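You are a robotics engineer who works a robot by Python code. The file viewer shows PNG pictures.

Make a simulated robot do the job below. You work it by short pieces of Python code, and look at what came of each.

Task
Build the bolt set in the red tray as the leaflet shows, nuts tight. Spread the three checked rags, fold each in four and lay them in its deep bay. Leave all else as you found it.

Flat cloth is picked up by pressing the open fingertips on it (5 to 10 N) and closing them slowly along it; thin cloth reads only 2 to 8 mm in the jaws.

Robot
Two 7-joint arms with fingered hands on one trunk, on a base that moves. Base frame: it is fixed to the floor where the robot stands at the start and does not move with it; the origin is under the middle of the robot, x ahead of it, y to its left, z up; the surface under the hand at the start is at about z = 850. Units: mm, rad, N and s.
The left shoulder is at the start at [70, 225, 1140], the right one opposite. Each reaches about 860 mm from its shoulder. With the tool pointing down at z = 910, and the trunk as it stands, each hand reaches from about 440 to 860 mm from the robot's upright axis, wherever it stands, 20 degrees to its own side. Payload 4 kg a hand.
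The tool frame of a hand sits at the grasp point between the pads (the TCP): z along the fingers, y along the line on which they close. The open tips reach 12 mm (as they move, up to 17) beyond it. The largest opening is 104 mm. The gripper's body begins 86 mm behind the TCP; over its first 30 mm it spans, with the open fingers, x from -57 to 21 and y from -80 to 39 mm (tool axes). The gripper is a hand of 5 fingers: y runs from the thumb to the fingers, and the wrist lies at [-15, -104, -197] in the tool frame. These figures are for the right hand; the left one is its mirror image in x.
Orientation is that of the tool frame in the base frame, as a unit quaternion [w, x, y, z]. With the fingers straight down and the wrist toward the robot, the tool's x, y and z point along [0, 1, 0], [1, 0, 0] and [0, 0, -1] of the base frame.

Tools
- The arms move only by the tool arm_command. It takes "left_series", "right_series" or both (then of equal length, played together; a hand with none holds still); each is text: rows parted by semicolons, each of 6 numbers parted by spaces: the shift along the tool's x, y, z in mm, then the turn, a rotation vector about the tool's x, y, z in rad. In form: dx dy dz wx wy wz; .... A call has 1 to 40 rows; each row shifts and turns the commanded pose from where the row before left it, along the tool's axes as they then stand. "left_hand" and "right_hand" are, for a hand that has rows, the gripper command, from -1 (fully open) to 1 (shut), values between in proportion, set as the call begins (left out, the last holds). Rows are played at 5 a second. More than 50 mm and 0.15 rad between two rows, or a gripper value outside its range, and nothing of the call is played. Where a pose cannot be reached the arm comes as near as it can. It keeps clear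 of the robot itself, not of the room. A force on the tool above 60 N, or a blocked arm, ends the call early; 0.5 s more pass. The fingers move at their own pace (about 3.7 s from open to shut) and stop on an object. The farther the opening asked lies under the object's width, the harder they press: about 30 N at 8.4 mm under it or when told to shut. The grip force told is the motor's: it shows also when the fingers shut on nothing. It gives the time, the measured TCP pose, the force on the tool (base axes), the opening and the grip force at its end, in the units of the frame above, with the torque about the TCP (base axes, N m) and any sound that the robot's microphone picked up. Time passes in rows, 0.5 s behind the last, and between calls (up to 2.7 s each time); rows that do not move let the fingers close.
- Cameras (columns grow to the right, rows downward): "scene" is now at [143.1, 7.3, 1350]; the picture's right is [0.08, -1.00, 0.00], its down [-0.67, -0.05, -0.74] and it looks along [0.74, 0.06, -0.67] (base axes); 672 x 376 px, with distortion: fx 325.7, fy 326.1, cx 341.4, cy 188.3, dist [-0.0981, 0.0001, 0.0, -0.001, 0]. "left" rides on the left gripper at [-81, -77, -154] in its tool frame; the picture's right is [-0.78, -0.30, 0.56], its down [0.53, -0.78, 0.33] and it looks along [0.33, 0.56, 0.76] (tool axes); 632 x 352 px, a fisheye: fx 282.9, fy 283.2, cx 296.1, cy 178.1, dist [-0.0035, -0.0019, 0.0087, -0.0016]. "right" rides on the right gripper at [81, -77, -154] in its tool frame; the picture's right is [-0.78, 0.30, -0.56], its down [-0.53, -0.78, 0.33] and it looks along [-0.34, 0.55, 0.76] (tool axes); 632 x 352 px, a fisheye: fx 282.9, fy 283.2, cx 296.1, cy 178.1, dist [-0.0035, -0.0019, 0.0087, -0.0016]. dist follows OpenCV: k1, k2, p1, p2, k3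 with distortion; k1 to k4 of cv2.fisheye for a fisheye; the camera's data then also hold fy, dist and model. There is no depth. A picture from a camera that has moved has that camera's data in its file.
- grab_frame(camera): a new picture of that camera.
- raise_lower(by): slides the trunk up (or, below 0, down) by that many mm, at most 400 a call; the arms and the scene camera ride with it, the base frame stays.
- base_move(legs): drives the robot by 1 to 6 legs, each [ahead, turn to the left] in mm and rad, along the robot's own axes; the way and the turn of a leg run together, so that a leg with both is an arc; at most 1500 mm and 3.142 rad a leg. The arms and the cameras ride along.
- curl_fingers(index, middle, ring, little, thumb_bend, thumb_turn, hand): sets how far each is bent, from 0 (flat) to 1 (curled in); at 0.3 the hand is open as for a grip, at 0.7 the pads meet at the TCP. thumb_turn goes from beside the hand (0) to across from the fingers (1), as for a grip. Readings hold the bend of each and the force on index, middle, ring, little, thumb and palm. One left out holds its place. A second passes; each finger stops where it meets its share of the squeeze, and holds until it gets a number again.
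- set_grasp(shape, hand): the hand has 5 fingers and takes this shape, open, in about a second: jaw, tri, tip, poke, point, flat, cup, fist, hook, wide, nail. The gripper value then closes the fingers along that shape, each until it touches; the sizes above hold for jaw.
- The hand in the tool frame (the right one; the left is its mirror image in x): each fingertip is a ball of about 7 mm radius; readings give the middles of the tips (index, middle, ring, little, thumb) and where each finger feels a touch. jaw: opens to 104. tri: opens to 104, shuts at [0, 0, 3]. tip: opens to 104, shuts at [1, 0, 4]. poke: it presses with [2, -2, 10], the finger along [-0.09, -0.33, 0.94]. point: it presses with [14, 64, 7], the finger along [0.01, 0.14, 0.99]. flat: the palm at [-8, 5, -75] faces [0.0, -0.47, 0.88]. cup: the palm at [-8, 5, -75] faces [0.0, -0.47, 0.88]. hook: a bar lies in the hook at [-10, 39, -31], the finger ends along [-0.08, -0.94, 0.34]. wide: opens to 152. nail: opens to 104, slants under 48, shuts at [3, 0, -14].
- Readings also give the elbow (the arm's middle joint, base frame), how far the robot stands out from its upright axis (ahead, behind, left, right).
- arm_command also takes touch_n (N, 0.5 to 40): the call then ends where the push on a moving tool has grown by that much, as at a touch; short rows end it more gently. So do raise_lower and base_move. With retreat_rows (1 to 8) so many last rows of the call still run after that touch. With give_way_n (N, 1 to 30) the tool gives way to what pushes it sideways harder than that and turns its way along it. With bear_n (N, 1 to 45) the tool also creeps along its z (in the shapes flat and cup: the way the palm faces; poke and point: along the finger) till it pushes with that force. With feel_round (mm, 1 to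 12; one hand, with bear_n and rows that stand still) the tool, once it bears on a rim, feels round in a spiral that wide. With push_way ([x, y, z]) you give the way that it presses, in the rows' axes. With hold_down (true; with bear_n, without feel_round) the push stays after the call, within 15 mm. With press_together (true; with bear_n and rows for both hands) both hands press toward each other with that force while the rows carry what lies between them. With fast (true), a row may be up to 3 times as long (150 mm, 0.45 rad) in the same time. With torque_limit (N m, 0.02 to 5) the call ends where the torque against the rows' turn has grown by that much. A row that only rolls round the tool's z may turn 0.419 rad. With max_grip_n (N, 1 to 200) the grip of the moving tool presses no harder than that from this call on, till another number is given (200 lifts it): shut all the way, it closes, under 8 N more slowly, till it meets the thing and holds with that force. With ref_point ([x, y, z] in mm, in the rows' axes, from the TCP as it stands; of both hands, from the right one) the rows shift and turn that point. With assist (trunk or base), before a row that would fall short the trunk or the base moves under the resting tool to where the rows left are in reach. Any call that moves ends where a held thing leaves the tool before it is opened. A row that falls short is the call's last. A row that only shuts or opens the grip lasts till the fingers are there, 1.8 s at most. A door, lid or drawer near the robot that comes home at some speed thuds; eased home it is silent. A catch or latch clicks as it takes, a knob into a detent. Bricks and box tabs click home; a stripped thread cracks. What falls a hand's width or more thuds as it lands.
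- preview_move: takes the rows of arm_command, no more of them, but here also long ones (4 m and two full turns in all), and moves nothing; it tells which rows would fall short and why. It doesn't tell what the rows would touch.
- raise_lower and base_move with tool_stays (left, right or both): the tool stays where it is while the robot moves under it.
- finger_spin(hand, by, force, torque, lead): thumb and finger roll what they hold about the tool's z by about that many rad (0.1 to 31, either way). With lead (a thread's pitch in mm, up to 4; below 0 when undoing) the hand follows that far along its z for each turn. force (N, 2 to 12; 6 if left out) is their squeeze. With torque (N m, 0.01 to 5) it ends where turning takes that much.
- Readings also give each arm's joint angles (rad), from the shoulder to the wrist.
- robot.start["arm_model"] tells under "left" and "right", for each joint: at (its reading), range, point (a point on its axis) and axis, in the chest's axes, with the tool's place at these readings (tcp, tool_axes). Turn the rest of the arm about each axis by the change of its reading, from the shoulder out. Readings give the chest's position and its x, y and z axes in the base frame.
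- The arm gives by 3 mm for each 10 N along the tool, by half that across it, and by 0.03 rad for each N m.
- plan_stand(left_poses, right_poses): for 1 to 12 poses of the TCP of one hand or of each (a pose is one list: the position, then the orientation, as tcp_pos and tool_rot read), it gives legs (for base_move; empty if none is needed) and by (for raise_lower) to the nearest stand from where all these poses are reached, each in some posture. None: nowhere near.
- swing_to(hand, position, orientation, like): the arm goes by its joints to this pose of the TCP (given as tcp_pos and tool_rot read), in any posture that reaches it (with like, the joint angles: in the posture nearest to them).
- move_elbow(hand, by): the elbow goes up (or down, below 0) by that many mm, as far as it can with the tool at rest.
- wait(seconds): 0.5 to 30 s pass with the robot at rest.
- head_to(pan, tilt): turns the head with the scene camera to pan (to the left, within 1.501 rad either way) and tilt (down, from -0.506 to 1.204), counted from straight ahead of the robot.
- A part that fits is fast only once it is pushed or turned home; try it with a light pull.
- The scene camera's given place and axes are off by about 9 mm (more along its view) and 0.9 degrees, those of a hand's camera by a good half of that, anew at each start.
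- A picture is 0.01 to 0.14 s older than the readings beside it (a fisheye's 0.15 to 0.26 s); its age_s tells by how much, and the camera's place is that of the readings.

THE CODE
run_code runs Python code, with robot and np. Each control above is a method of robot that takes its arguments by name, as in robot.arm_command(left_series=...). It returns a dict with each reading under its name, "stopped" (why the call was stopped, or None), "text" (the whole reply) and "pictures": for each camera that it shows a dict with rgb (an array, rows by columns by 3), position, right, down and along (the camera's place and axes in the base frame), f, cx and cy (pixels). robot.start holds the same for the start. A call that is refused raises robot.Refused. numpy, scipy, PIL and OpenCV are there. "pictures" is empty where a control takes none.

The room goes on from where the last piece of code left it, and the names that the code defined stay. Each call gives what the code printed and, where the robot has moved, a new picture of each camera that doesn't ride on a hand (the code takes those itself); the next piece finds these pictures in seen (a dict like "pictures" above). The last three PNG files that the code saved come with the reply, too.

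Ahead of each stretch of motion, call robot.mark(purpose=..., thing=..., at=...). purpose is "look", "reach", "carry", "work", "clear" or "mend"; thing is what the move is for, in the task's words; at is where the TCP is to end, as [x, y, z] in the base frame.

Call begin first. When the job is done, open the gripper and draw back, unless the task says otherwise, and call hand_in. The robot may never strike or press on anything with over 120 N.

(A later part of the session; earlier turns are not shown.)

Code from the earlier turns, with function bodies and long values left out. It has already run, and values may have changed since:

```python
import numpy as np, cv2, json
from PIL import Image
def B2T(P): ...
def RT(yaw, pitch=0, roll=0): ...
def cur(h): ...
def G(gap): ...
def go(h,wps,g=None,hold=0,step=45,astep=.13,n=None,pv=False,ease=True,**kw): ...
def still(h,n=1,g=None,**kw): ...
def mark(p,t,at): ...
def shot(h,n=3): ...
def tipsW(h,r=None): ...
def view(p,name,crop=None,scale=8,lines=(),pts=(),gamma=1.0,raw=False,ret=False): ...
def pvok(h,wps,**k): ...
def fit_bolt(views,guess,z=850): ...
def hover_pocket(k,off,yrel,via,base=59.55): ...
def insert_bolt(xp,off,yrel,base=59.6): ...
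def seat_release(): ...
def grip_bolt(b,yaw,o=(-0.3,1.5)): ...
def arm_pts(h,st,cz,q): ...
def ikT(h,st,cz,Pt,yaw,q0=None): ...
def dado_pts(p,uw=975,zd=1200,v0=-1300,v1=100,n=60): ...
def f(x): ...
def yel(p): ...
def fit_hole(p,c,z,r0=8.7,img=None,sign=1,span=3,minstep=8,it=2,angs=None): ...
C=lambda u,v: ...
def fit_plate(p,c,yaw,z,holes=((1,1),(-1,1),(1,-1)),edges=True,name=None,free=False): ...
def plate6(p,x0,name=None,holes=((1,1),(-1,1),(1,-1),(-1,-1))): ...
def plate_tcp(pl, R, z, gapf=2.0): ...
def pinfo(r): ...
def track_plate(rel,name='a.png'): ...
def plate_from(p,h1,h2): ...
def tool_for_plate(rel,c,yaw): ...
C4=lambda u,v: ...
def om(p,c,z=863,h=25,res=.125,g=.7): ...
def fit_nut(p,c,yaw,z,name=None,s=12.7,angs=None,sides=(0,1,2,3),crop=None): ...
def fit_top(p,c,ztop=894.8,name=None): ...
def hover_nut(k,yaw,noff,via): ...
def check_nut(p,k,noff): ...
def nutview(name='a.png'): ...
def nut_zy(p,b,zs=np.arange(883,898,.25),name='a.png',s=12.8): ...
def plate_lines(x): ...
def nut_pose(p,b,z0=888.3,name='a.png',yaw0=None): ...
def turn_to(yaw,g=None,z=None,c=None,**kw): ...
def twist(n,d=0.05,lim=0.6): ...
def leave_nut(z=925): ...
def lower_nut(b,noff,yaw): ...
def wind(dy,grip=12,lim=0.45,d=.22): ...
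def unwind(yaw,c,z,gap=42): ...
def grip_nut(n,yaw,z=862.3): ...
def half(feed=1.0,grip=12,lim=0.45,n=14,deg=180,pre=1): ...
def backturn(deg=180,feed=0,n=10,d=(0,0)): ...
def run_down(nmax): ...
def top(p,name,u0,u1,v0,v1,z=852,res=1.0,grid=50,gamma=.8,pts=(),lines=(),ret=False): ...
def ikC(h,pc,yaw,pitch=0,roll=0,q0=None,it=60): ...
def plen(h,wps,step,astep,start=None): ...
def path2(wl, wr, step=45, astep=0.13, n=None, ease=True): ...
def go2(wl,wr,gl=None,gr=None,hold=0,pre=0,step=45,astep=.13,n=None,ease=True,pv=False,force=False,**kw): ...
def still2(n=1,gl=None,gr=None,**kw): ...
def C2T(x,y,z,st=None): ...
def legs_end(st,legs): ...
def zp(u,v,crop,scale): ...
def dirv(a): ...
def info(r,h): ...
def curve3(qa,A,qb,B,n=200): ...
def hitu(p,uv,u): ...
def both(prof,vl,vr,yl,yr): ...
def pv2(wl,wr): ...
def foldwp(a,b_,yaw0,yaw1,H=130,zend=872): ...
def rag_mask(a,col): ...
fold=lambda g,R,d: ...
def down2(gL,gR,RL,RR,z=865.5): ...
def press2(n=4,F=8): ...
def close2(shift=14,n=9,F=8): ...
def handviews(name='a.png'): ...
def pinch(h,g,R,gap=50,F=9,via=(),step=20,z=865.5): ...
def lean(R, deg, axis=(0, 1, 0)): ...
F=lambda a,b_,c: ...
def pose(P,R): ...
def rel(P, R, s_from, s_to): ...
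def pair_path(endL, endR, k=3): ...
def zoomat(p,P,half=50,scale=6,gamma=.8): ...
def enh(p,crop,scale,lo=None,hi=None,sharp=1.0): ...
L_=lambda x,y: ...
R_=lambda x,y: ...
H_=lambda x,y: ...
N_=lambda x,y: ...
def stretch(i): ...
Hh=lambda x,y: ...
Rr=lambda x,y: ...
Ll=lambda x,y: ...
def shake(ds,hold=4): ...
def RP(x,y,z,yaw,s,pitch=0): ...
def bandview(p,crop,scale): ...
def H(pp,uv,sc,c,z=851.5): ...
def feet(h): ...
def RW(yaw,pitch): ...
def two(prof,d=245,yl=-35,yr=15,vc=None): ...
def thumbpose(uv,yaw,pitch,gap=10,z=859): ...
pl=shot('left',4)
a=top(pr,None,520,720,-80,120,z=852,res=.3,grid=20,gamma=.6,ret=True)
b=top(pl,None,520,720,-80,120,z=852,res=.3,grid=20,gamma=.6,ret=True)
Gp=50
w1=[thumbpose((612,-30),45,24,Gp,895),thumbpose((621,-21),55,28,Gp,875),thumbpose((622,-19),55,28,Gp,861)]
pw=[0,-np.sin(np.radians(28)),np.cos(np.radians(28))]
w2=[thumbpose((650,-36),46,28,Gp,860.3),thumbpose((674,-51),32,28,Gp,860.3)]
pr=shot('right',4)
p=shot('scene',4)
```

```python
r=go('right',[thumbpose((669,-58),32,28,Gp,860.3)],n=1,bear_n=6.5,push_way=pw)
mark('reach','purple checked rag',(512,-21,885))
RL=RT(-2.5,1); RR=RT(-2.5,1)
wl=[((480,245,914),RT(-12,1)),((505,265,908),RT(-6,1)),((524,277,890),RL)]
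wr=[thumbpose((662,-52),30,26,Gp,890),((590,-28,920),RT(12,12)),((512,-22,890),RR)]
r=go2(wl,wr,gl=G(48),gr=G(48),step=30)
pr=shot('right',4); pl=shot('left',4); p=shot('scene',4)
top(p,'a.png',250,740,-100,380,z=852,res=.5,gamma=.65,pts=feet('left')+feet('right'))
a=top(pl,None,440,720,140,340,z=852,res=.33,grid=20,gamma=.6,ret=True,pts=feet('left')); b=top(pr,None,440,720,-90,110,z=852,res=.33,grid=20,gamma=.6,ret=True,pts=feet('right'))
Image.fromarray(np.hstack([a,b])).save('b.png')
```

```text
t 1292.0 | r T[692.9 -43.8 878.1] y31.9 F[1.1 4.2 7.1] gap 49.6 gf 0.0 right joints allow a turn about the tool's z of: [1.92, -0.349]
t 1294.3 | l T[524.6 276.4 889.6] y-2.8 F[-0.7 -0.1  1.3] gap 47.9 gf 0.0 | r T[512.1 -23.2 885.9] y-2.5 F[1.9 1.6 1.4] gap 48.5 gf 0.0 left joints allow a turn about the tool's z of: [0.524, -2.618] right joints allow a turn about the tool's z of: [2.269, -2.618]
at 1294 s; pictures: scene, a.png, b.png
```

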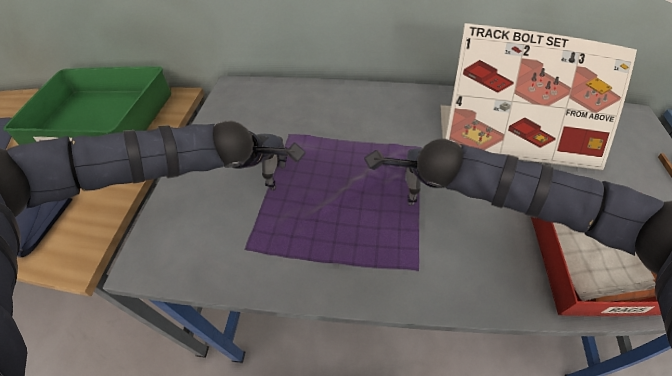

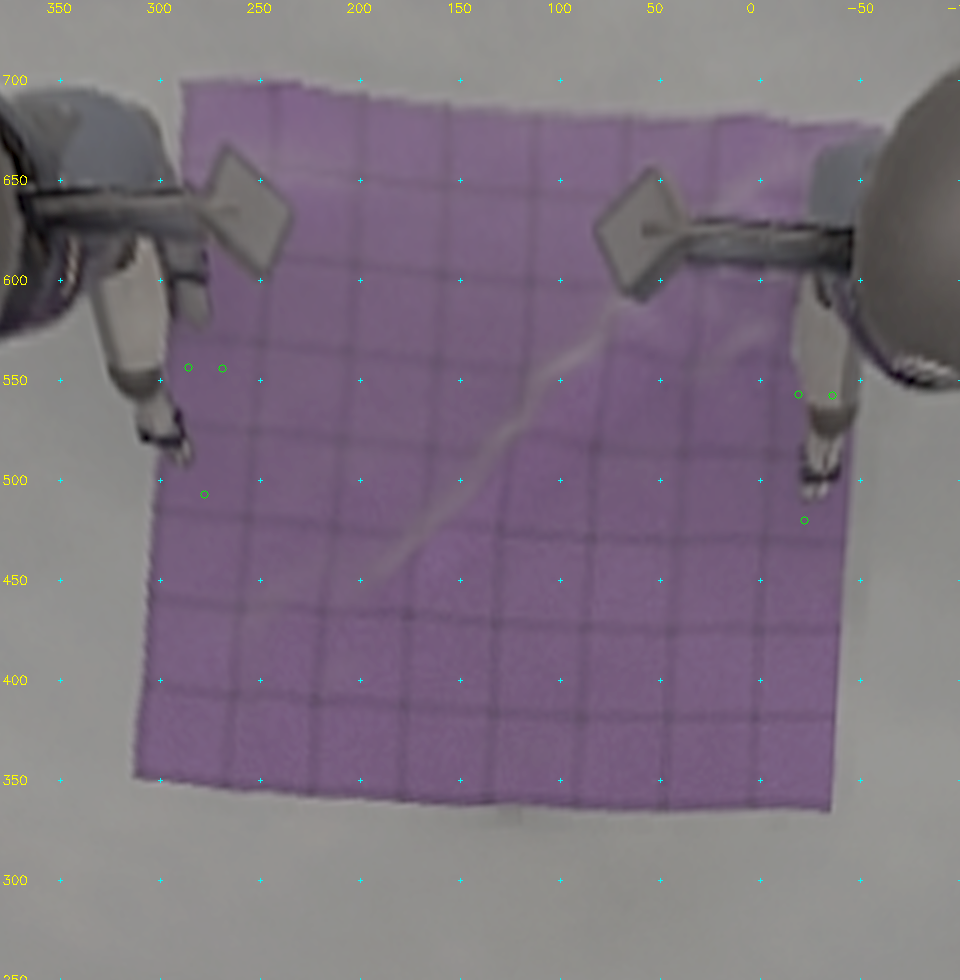

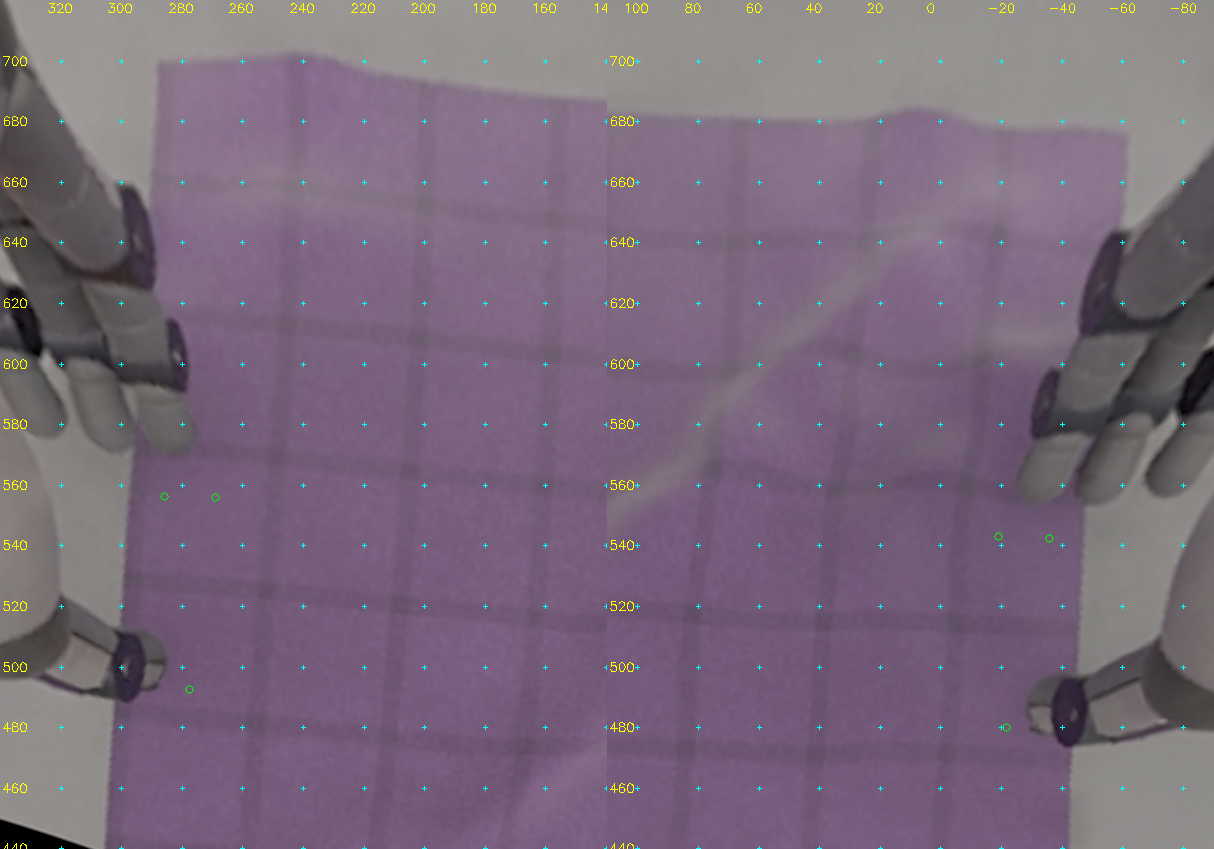

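```python
gL=(524.5,275.5); gR=(510.5,-21.5)
mark('work','purple checked rag',(gR[0],gR[1],862))
r=down2(gL,gR,RL,RR)
r=press2(5,9)
cL=B2T(cur('left')[0]); cR=B2T(cur('right')[0])
r=go2([(cL+[2,3,0],cur('left')[1])],[(cR+[-6,-4,0],cur('right')[1])],n=2,hold=1,bear_n=9)
for h in ('left','right'): print(h,np.round([B2T(x) for x in tipsW(h)],1).tolist())
pr=shot('right',4); pl=shot('left',4); p=shot('scene',4)
top(p,'a.png',250,740,-100,380,z=852,res=.5,gamma=.65,pts=feet('left')+feet('right'))
a=top(pl,None,440,720,140,340,z=852,res=.33,grid=20,gamma=.6,ret=True,pts=feet('left')); b=top(pr,None,440,720,-90,110,z=852,res=.33,grid=20,gamma=.6,ret=True,pts=feet('right'))
Image.fromarray(np.hstack([a,b])).save('b.png')
```

```text
t 1295.2 | l T[524.  276.4 865.6] y-2.3 F[-0.2  0.4  0.3] gap 47.9 gf 0.0 | r T[510.7 -21.8 865.6] y-2.5 F[1.4 1.7 1.4] gap 48.5 gf 0.0 left joints allow a turn about the tool's z of: [0.524, -2.618] right joints allow a turn about the tool's z of: [2.269, -0.873]
t 1296.7 | l T[524.  275.4 862. ] y-2.5 F[-1.7  0.7  8.3] gap 48.6 gf 0.1 | r T[510.6 -21.  862.9] y-2.3 F[0.8 1.6 8.4] gap 48.6 gf 0.0 left joints allow a turn about the tool's z of: [0.524, -2.443] right joints allow a turn about the tool's z of: [2.094, -0.873]
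t 1297.8 | l T[525.5 277.8 862.6] y-2.5 F[-2.2 -0.9  8.3] gap 49.0 gf 0.1 | r T[504.8 -25.3 863.3] y-2.5 F[2.1 4.5 8.5] gap 48.1 gf 0.1 left joints allow a turn about the tool's z of: [0.524, -2.443] right joints allow a turn about the tool's z of: [2.269, -0.873]
left [[557.0, 270.5, 858.5], [557.2, 287.5, 858.5], [557.8, 304.0, 862.6], [560.0, 318.7, 875.3], [492.0, 277.7, 858.7]]
right [[535.8, -21.2, 860.6], [535.1, -38.1, 859.8], [533.9, -55.0, 864.2], [536.9, -71.0, 875.8], [474.6, -22.0, 859.2]]
at 1298 s; pictures: scene, a.png, b.png
```

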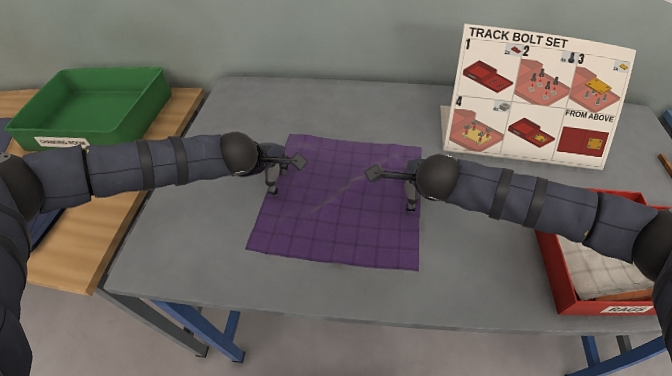

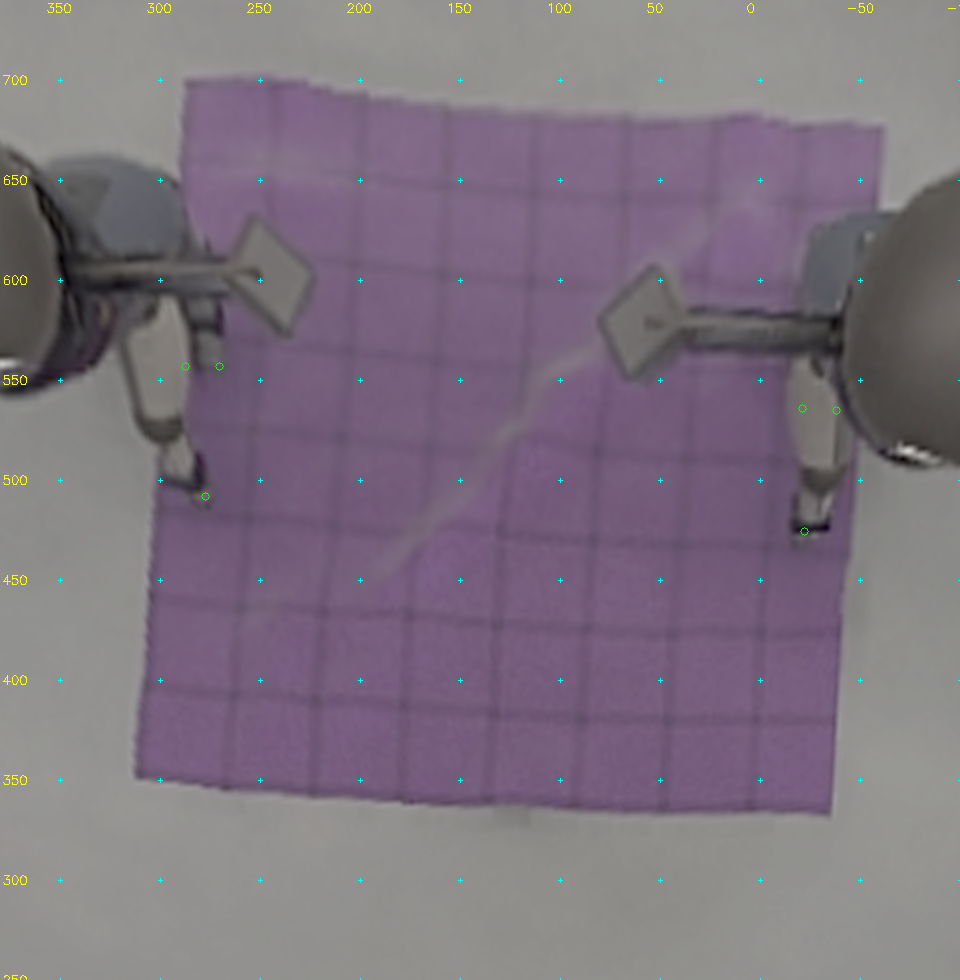

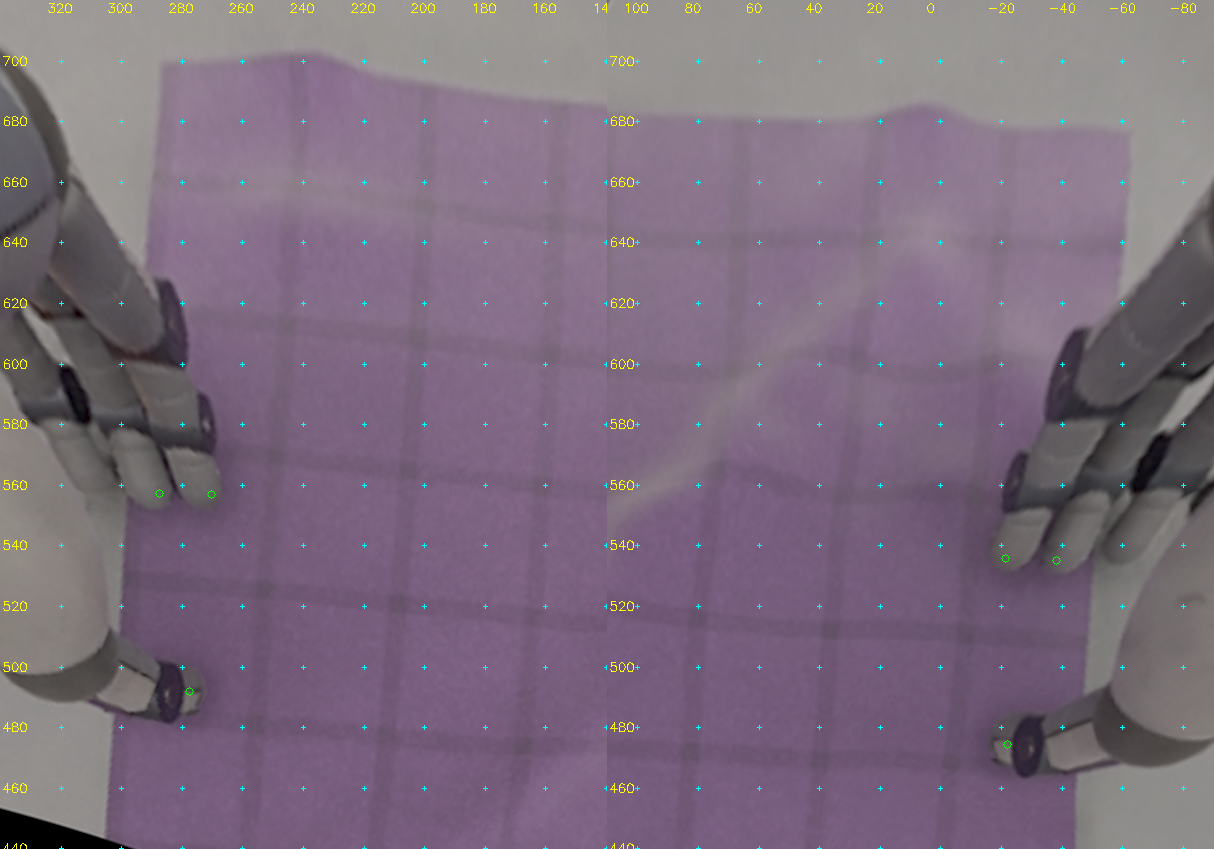

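```python
r=still2(8,gl=1,gr=1,bear_n=9,max_grip_n=7)
pl=shot('left',3); pr=shot('right',3); p=shot('scene',3)
Image.fromarray(np.hstack([enh(pl,(250,150,400,300),4.5),enh(pr,(192,150,342,300),4.5)])).save('b.png')
top(p,'a.png',250,740,-100,380,z=852,res=.5,gamma=.65)
```

```text
t 1301.6 | l T[526.1 277.2 862.6] y-2.5 F[-0.8 -0.7  8.6] gap 0.0 gf 7.1 | r T[503.9 -25.2 863.5] y-2.5 F[-0.3  1.4  9.4] gap 0.0 gf 7.3 left joints allow a turn about the tool's z of: [0.524, -2.443] right joints allow a turn about the tool's z of: [2.269, -0.873]
at 1302 s; pictures: scene, b.png, a.png
```

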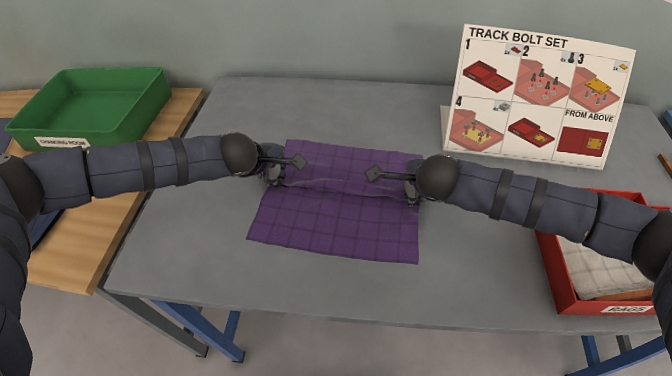

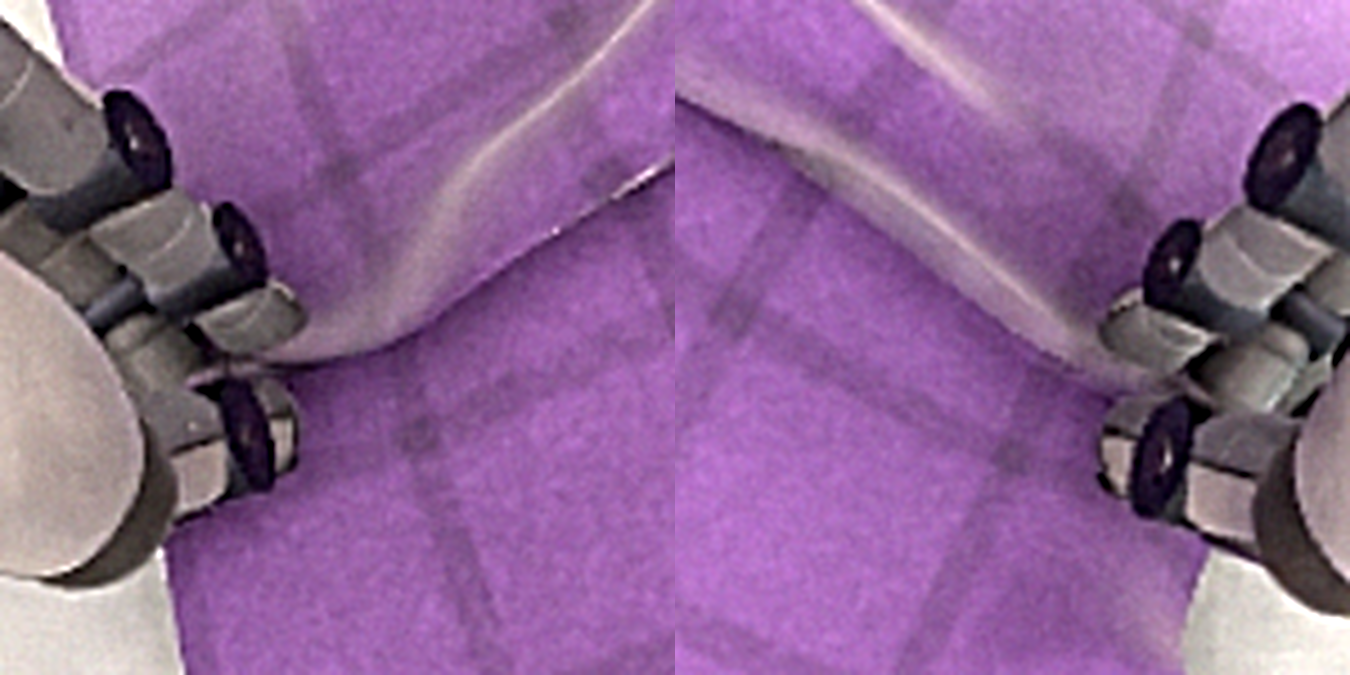

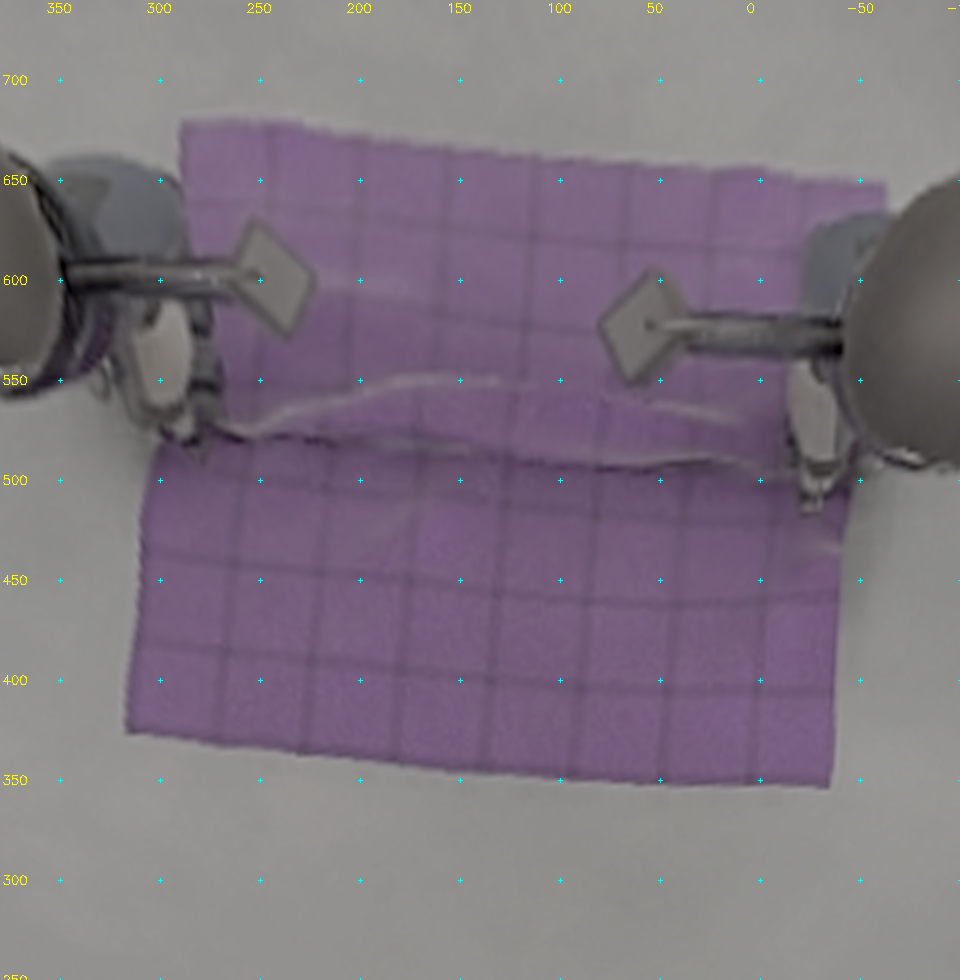

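```python
mark('work','purple checked rag',(470,-9,1060))
vl,vr=291,-10
r=go2([((522,280,930),RT(-1.5,0)),((505,286,1020),RT(0,-3)),((470,vl,1062),RT(0,-7))],[((506,-22,930),RT(-1.5,0)),((499,-15,1020),RT(0,-3)),((470,vr,1062),RT(0,-7))],gl=1,gr=1,pre=2,hold=2,max_grip_n=20,step=28)
pl=shot('left',3); pr=shot('right',3); p=shot('scene',3)
Image.fromarray(np.vstack([view(pl,None,(0,0,632,352),1.5,gamma=.7,ret=True),view(pr,None,(0,0,632,352),1.5,gamma=.7,ret=True)])).save('c.png')
Image.fromarray(enh(p,(200,90,480,250),4.5)).save('a.png')
```

```text
t 1304.4 | l T[ 470.5  292.  1055.4] y0.2 F[-0.6  0.7  0.3] gap 0.0 gf 19.6 | r T[ 471.3  -10.2 1056.9] y-0.0 F[ 0.9  2.3 -1.6] gap 0.0 gf 19.8 left joints allow a turn about the tool's z of: [3.491, -2.443] right joints allow a turn about the tool's z of: [2.443, -3.491]
at 1305 s; pictures: scene, c.png, a.png
```

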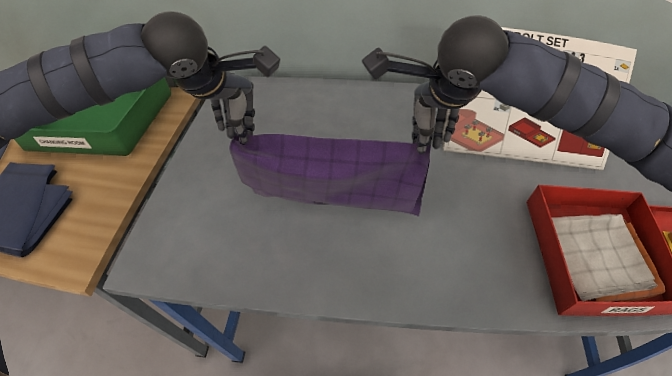

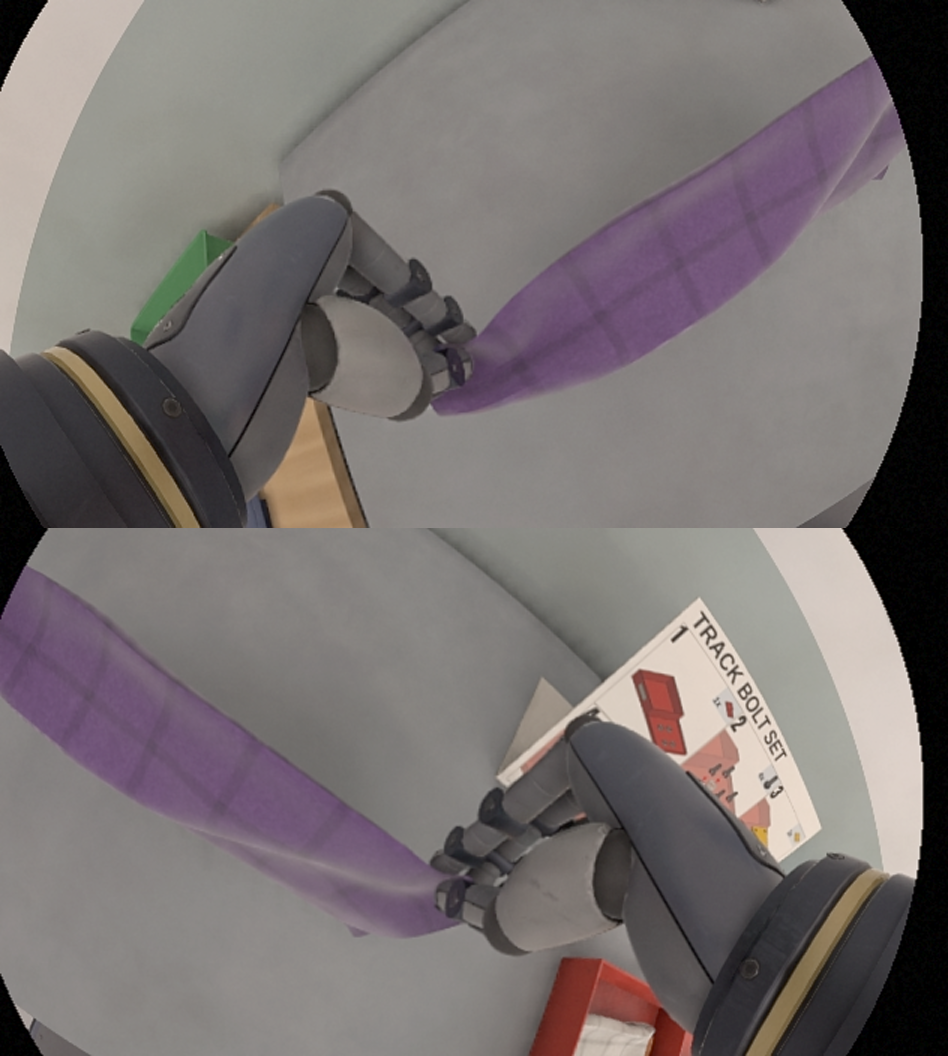

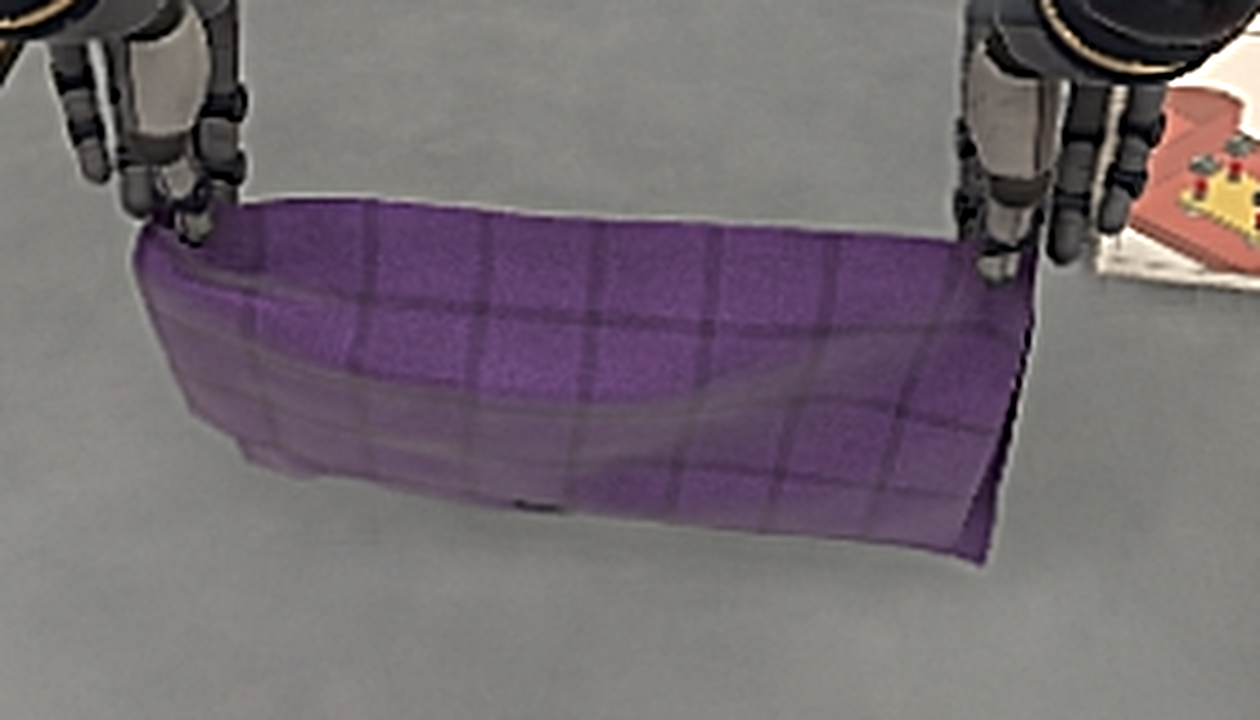

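```python
def fold1(prof): return [((u,vl,z),RT(0,pt)) for u,z,pt in prof],[((u,vr,z),RT(0,pt)) for u,z,pt in prof]
vl,vr=292,-11
pa=[(300,1055,-27),(208,1030,-42),(200,935,-40)]
pb=[(260,918,-36),(400,905,-24),(500,888,-16),(532,876,-14)]
print(go2(*fold1(pa+pb),pv=True,step=25))
mark('work','purple checked rag',(532,vr,876))
r=go2(*fold1(pa),step=25,hold=1)
pl=shot('left',3); pr=shot('right',3); p=shot('scene',3)
Image.fromarray(np.vstack([view(pl,None,(0,0,632,352),1.5,gamma=.7,ret=True),view(pr,None,(0,0,632,352),1.5,gamma=.7,ret=True)])).save('c.png')
```

```text
True
t 1310.4 | l T[200.3 291.  935.6] y0.2 F[0.6 0.9 1.3] gap 0.0 gf 20.5 | r T[200.  -10.8 934.4] y0.2 F[-0.6  2.8  1.9] gap 0.0 gf 20.0 left joints allow a turn about the tool's z of: [4.014, -2.094] right joints allow a turn about the tool's z of: [2.094, -4.363]
at 1311 s; pictures: scene, c.png
```

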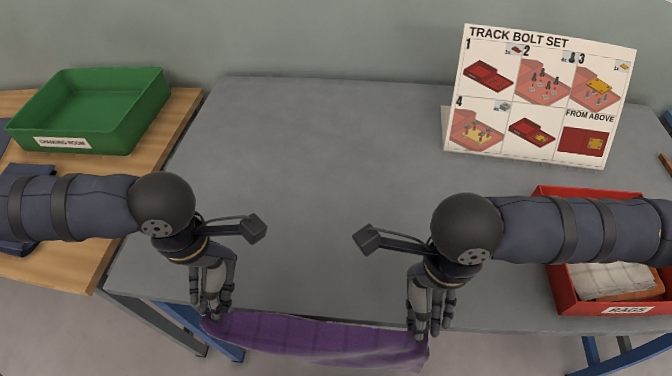

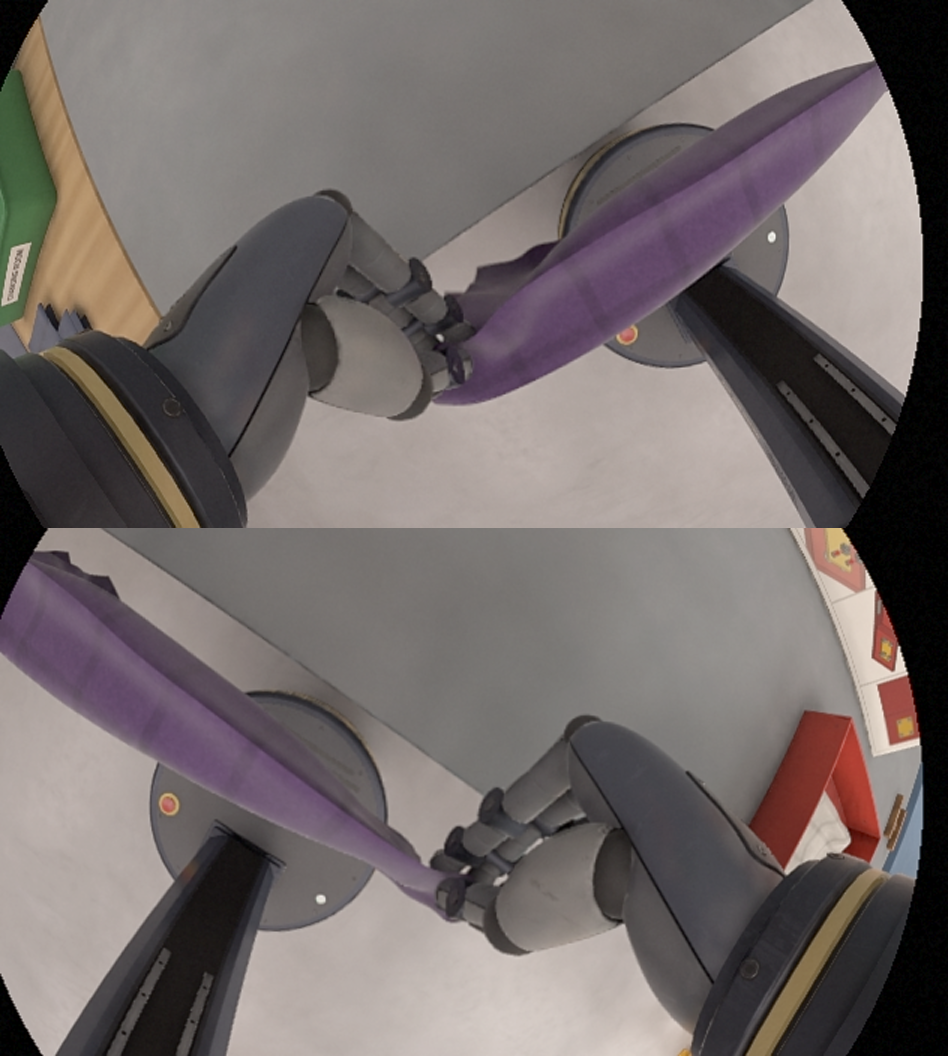

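```python
r=go2(*fold1(pb),step=22)
pl=shot('left',3); pr=shot('right',3); p=shot('scene',3)
Image.fromarray(np.vstack([view(pl,None,(0,0,632,352),1.5,gamma=.7,ret=True),view(pr,None,(0,0,632,352),1.5,gamma=.7,ret=True)])).save('c.png')
top(p,'a.png',300,620,-100,380,z=854,res=.4,gamma=.65)
```

```text
t 1314.9 | l T[532.6 292.2 877.4] y-0.2 F[-0.7  1.5  1.3] gap 0.0 gf 20.1 | r T[532.6 -12.3 876.4] y0.0 F[0.  1.4 0.9] gap 0.0 gf 19.9 left joints allow a turn about the tool's z of: [1.571, -1.745] right joints allow a turn about the tool's z of: [1.396, -1.571]
at 1315 s; pictures: scene, c.png, a.png
```

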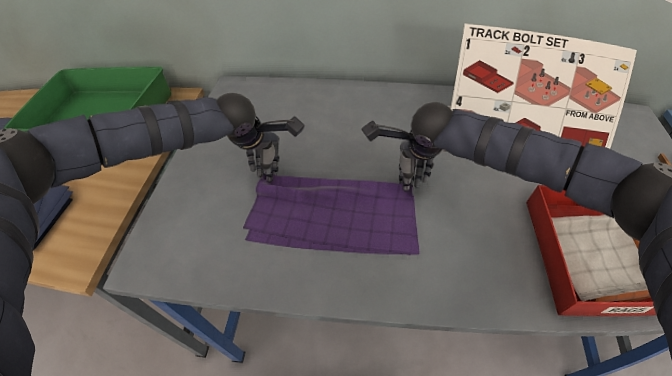

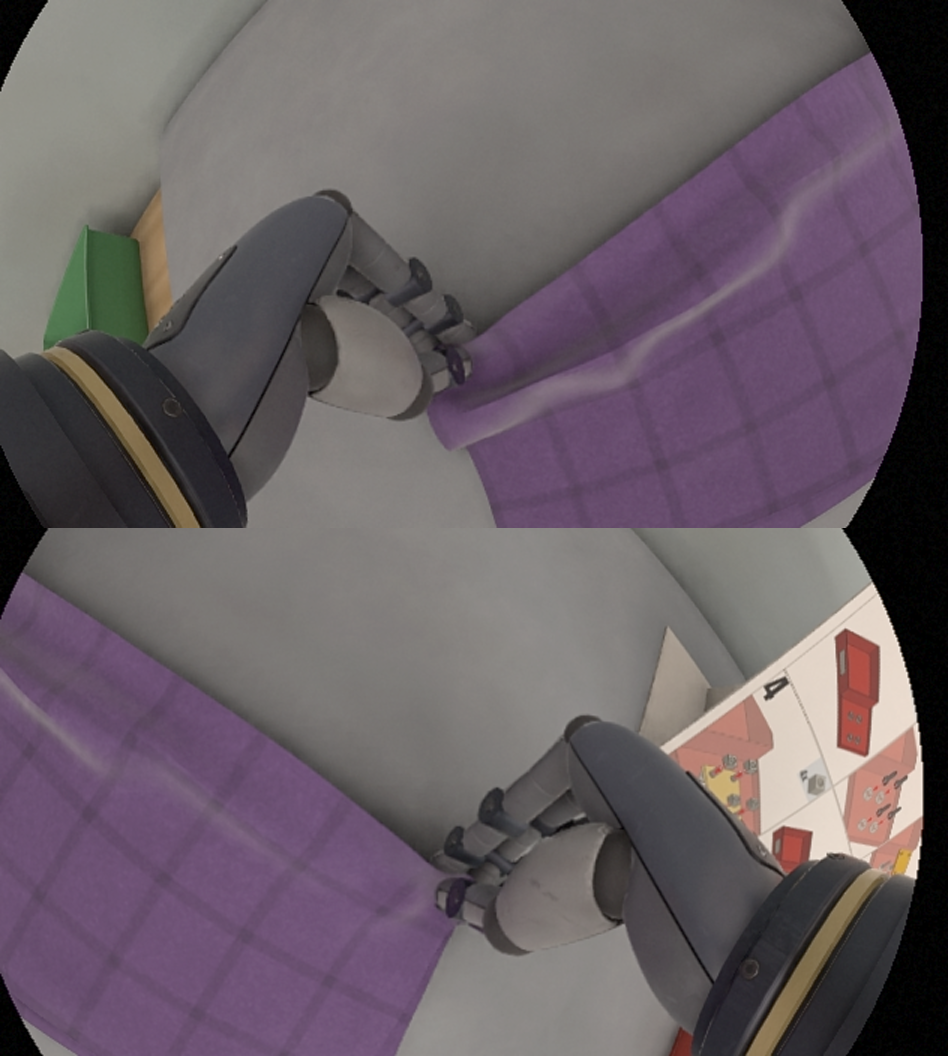

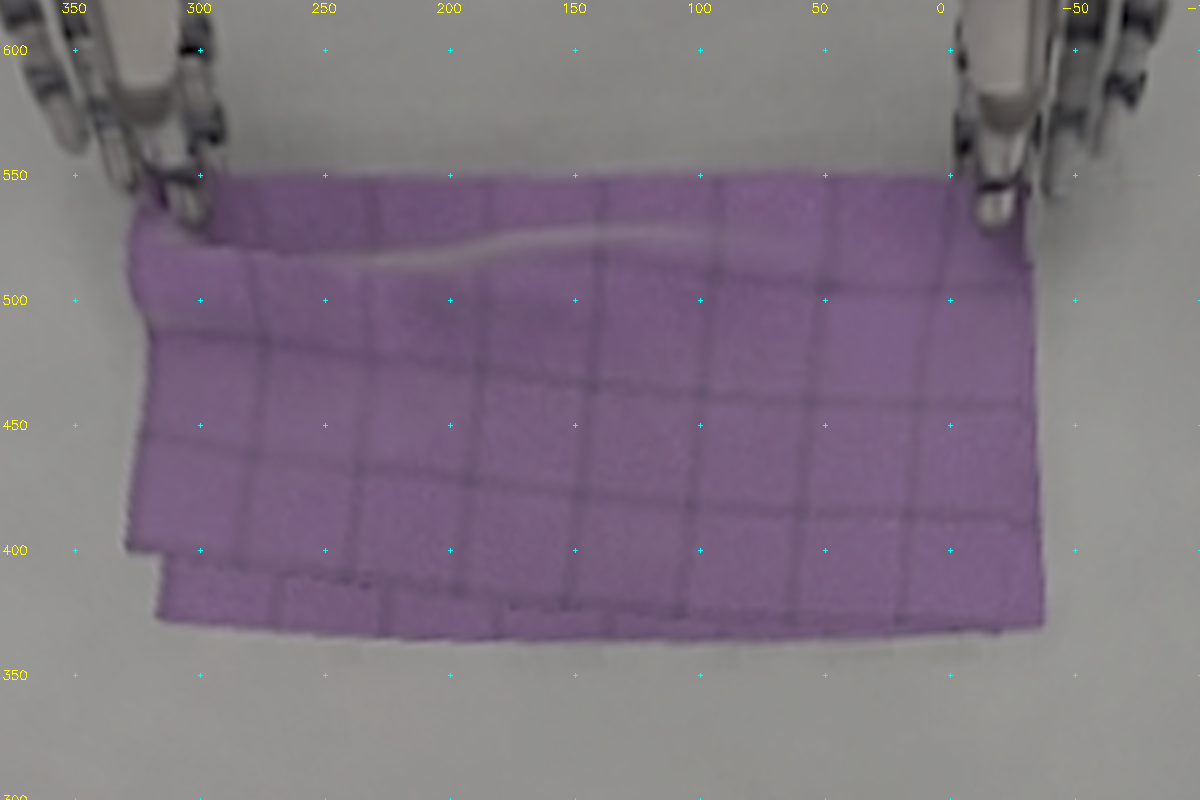

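```python
Rs=RT(58,6)
wr1=[((540,vr,875),RT(0,-11)),((564,vr,880),RT(0,-6)),((568,vr+8,918),RT(5,0))]
wl1=[((532,vl,876),RT(0,-20)),((532,vl,875),RT(0,-28)),((532,vl,874),RT(0,-35))]
wr2=[((490,130,925),RT(40,3)),((446,248,895),Rs),((446,252,870),Rs)]
print(go2(wl1+[wl1[-1]]*3,wr1+wr2,pv=True))
mark('clear','purple checked rag',(568,vr,918))
r=go2(wl1,wr1,gr=G(36),pre=1,step=11)
mark('work','purple checked rag',(446,252,866))
r=go('right',wr2,g=G(10),step=30)
pl=shot('left',3); pr=shot('right',3); p=shot('scene',3)
Image.fromarray(np.vstack([view(pl,None,(0,0,632,352),1.5,gamma=.7,ret=True),view(pr,None,(0,0,632,352),1.5,gamma=.7,ret=True)])).save('c.png')
top(p,'a.png',300,620,-100,380,z=854,res=.4,gamma=.65)
print(np.round([B2T(x) for x in tipsW('right')],1).tolist())
```

```text
True
t 1318.0 | l T[532.5 291.5 874.1] y0.4 F[0.6 1.2 0.4] gap 0.0 gf 19.6 | r T[568.2  -3.  917.5] y4.9 F[ 0.4  2.4 -1.8] gap 36.0 gf 0.1 left joints allow a turn about the tool's z of: [0.873, -1.047] right joints allow a turn about the tool's z of: [1.745, -1.745]
t 1320.8 | r T[446.  252.3 869.8] y57.8 F[0.7 2.2 1.9] gap 8.2 gf 0.1 right joints allow a turn about the tool's z of: [1.222, -0.175]
[[447.2, 266.1, 867.4], [462.2, 256.7, 866.7], [476.2, 247.1, 869.8], [489.7, 241.4, 882.5], [439.3, 241.9, 865.9]]
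at 1321 s; pictures: scene, c.png, a.png
```

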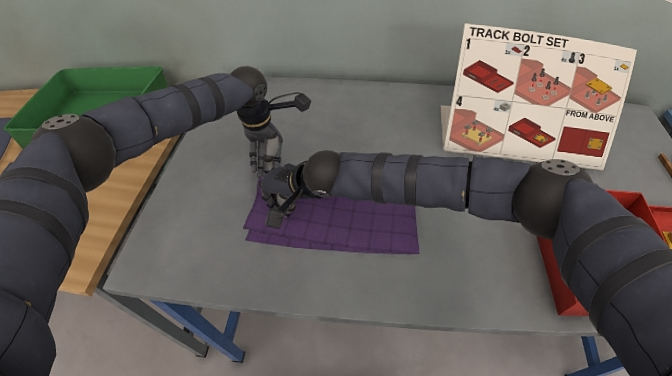

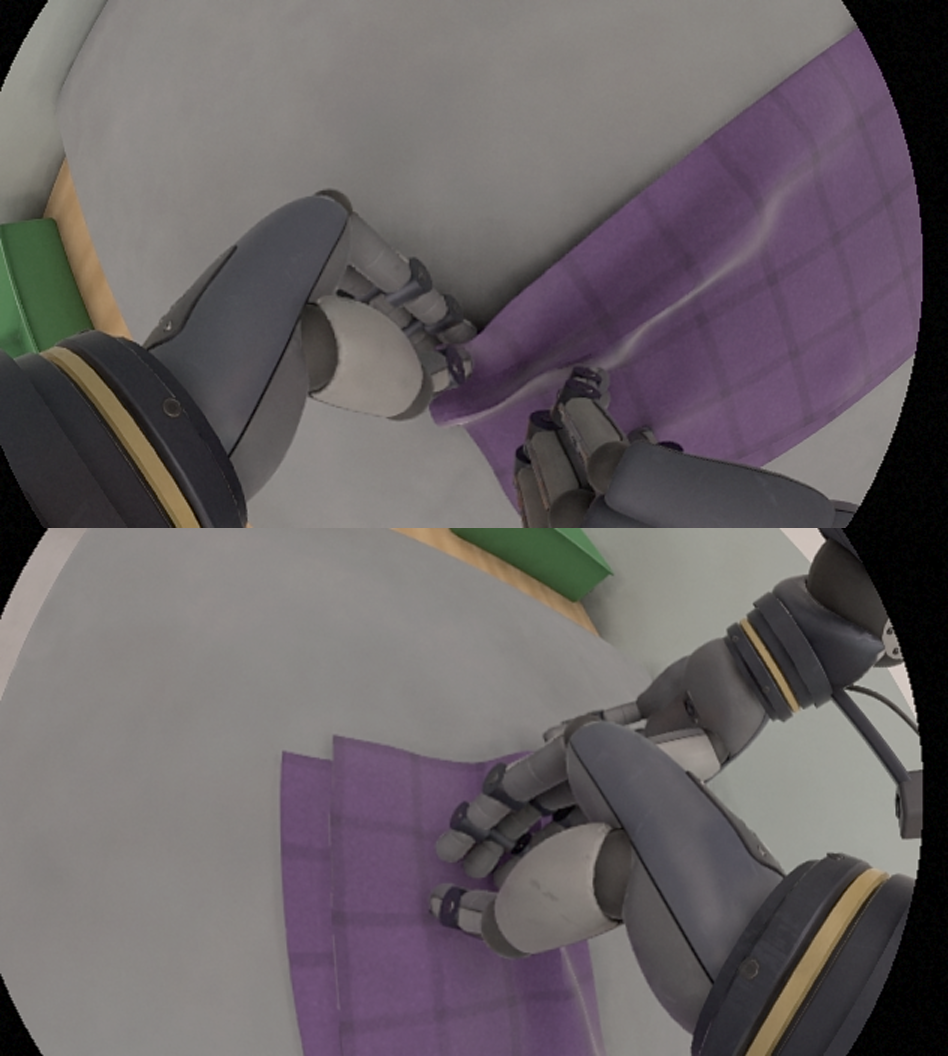

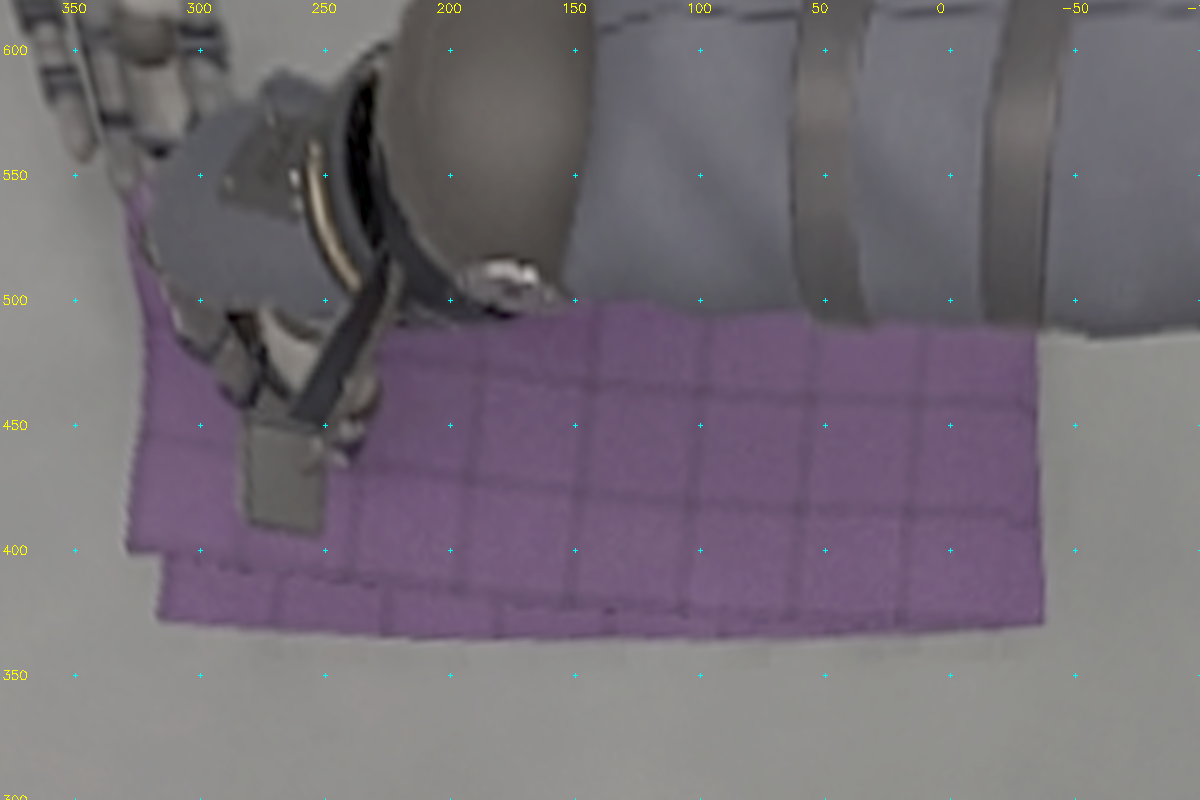

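```python
r=go('right',[((446,252,865.5),Rs)],n=1,hold=1)
r=still('right',3,bear_n=4)
c=B2T(cur('right')[0])
r=go('right',[(c+[-24,-6,0],cur('right')[1])],n=4,bear_n=4)
pl=shot('left',3); pr=shot('right',3); p=shot('scene',3)
Image.fromarray(np.vstack([view(pl,None,(0,0,632,352),1.5,gamma=.7,ret=True),view(pr,None,(0,0,632,352),1.5,gamma=.7,ret=True)])).save('c.png')
top(p,'a.png',300,620,-100,380,z=854,res=.4,gamma=.65)
```

```text
t 1321.3 | r T[445.9 251.8 865.7] y58.3 F[0.3 2.1 1.9] gap 8.3 gf 0.1 right joints allow a turn about the tool's z of: [1.222, -0.175]
t 1322.1 | r T[445.9 252.  865.3] y58.3 F[-0.1  1.9  3.5] gap 8.3 gf 0.0 right joints allow a turn about the tool's z of: [1.222, -0.175]
t 1323.4 | r T[421.8 246.6 864.1] y58.3 F[3.2 4.  3.1] gap 10.4 gf 0.1 right joints allow a turn about the tool's z of: [1.396, -0.175]
at 1324 s; pictures: scene, c.png, a.png
```

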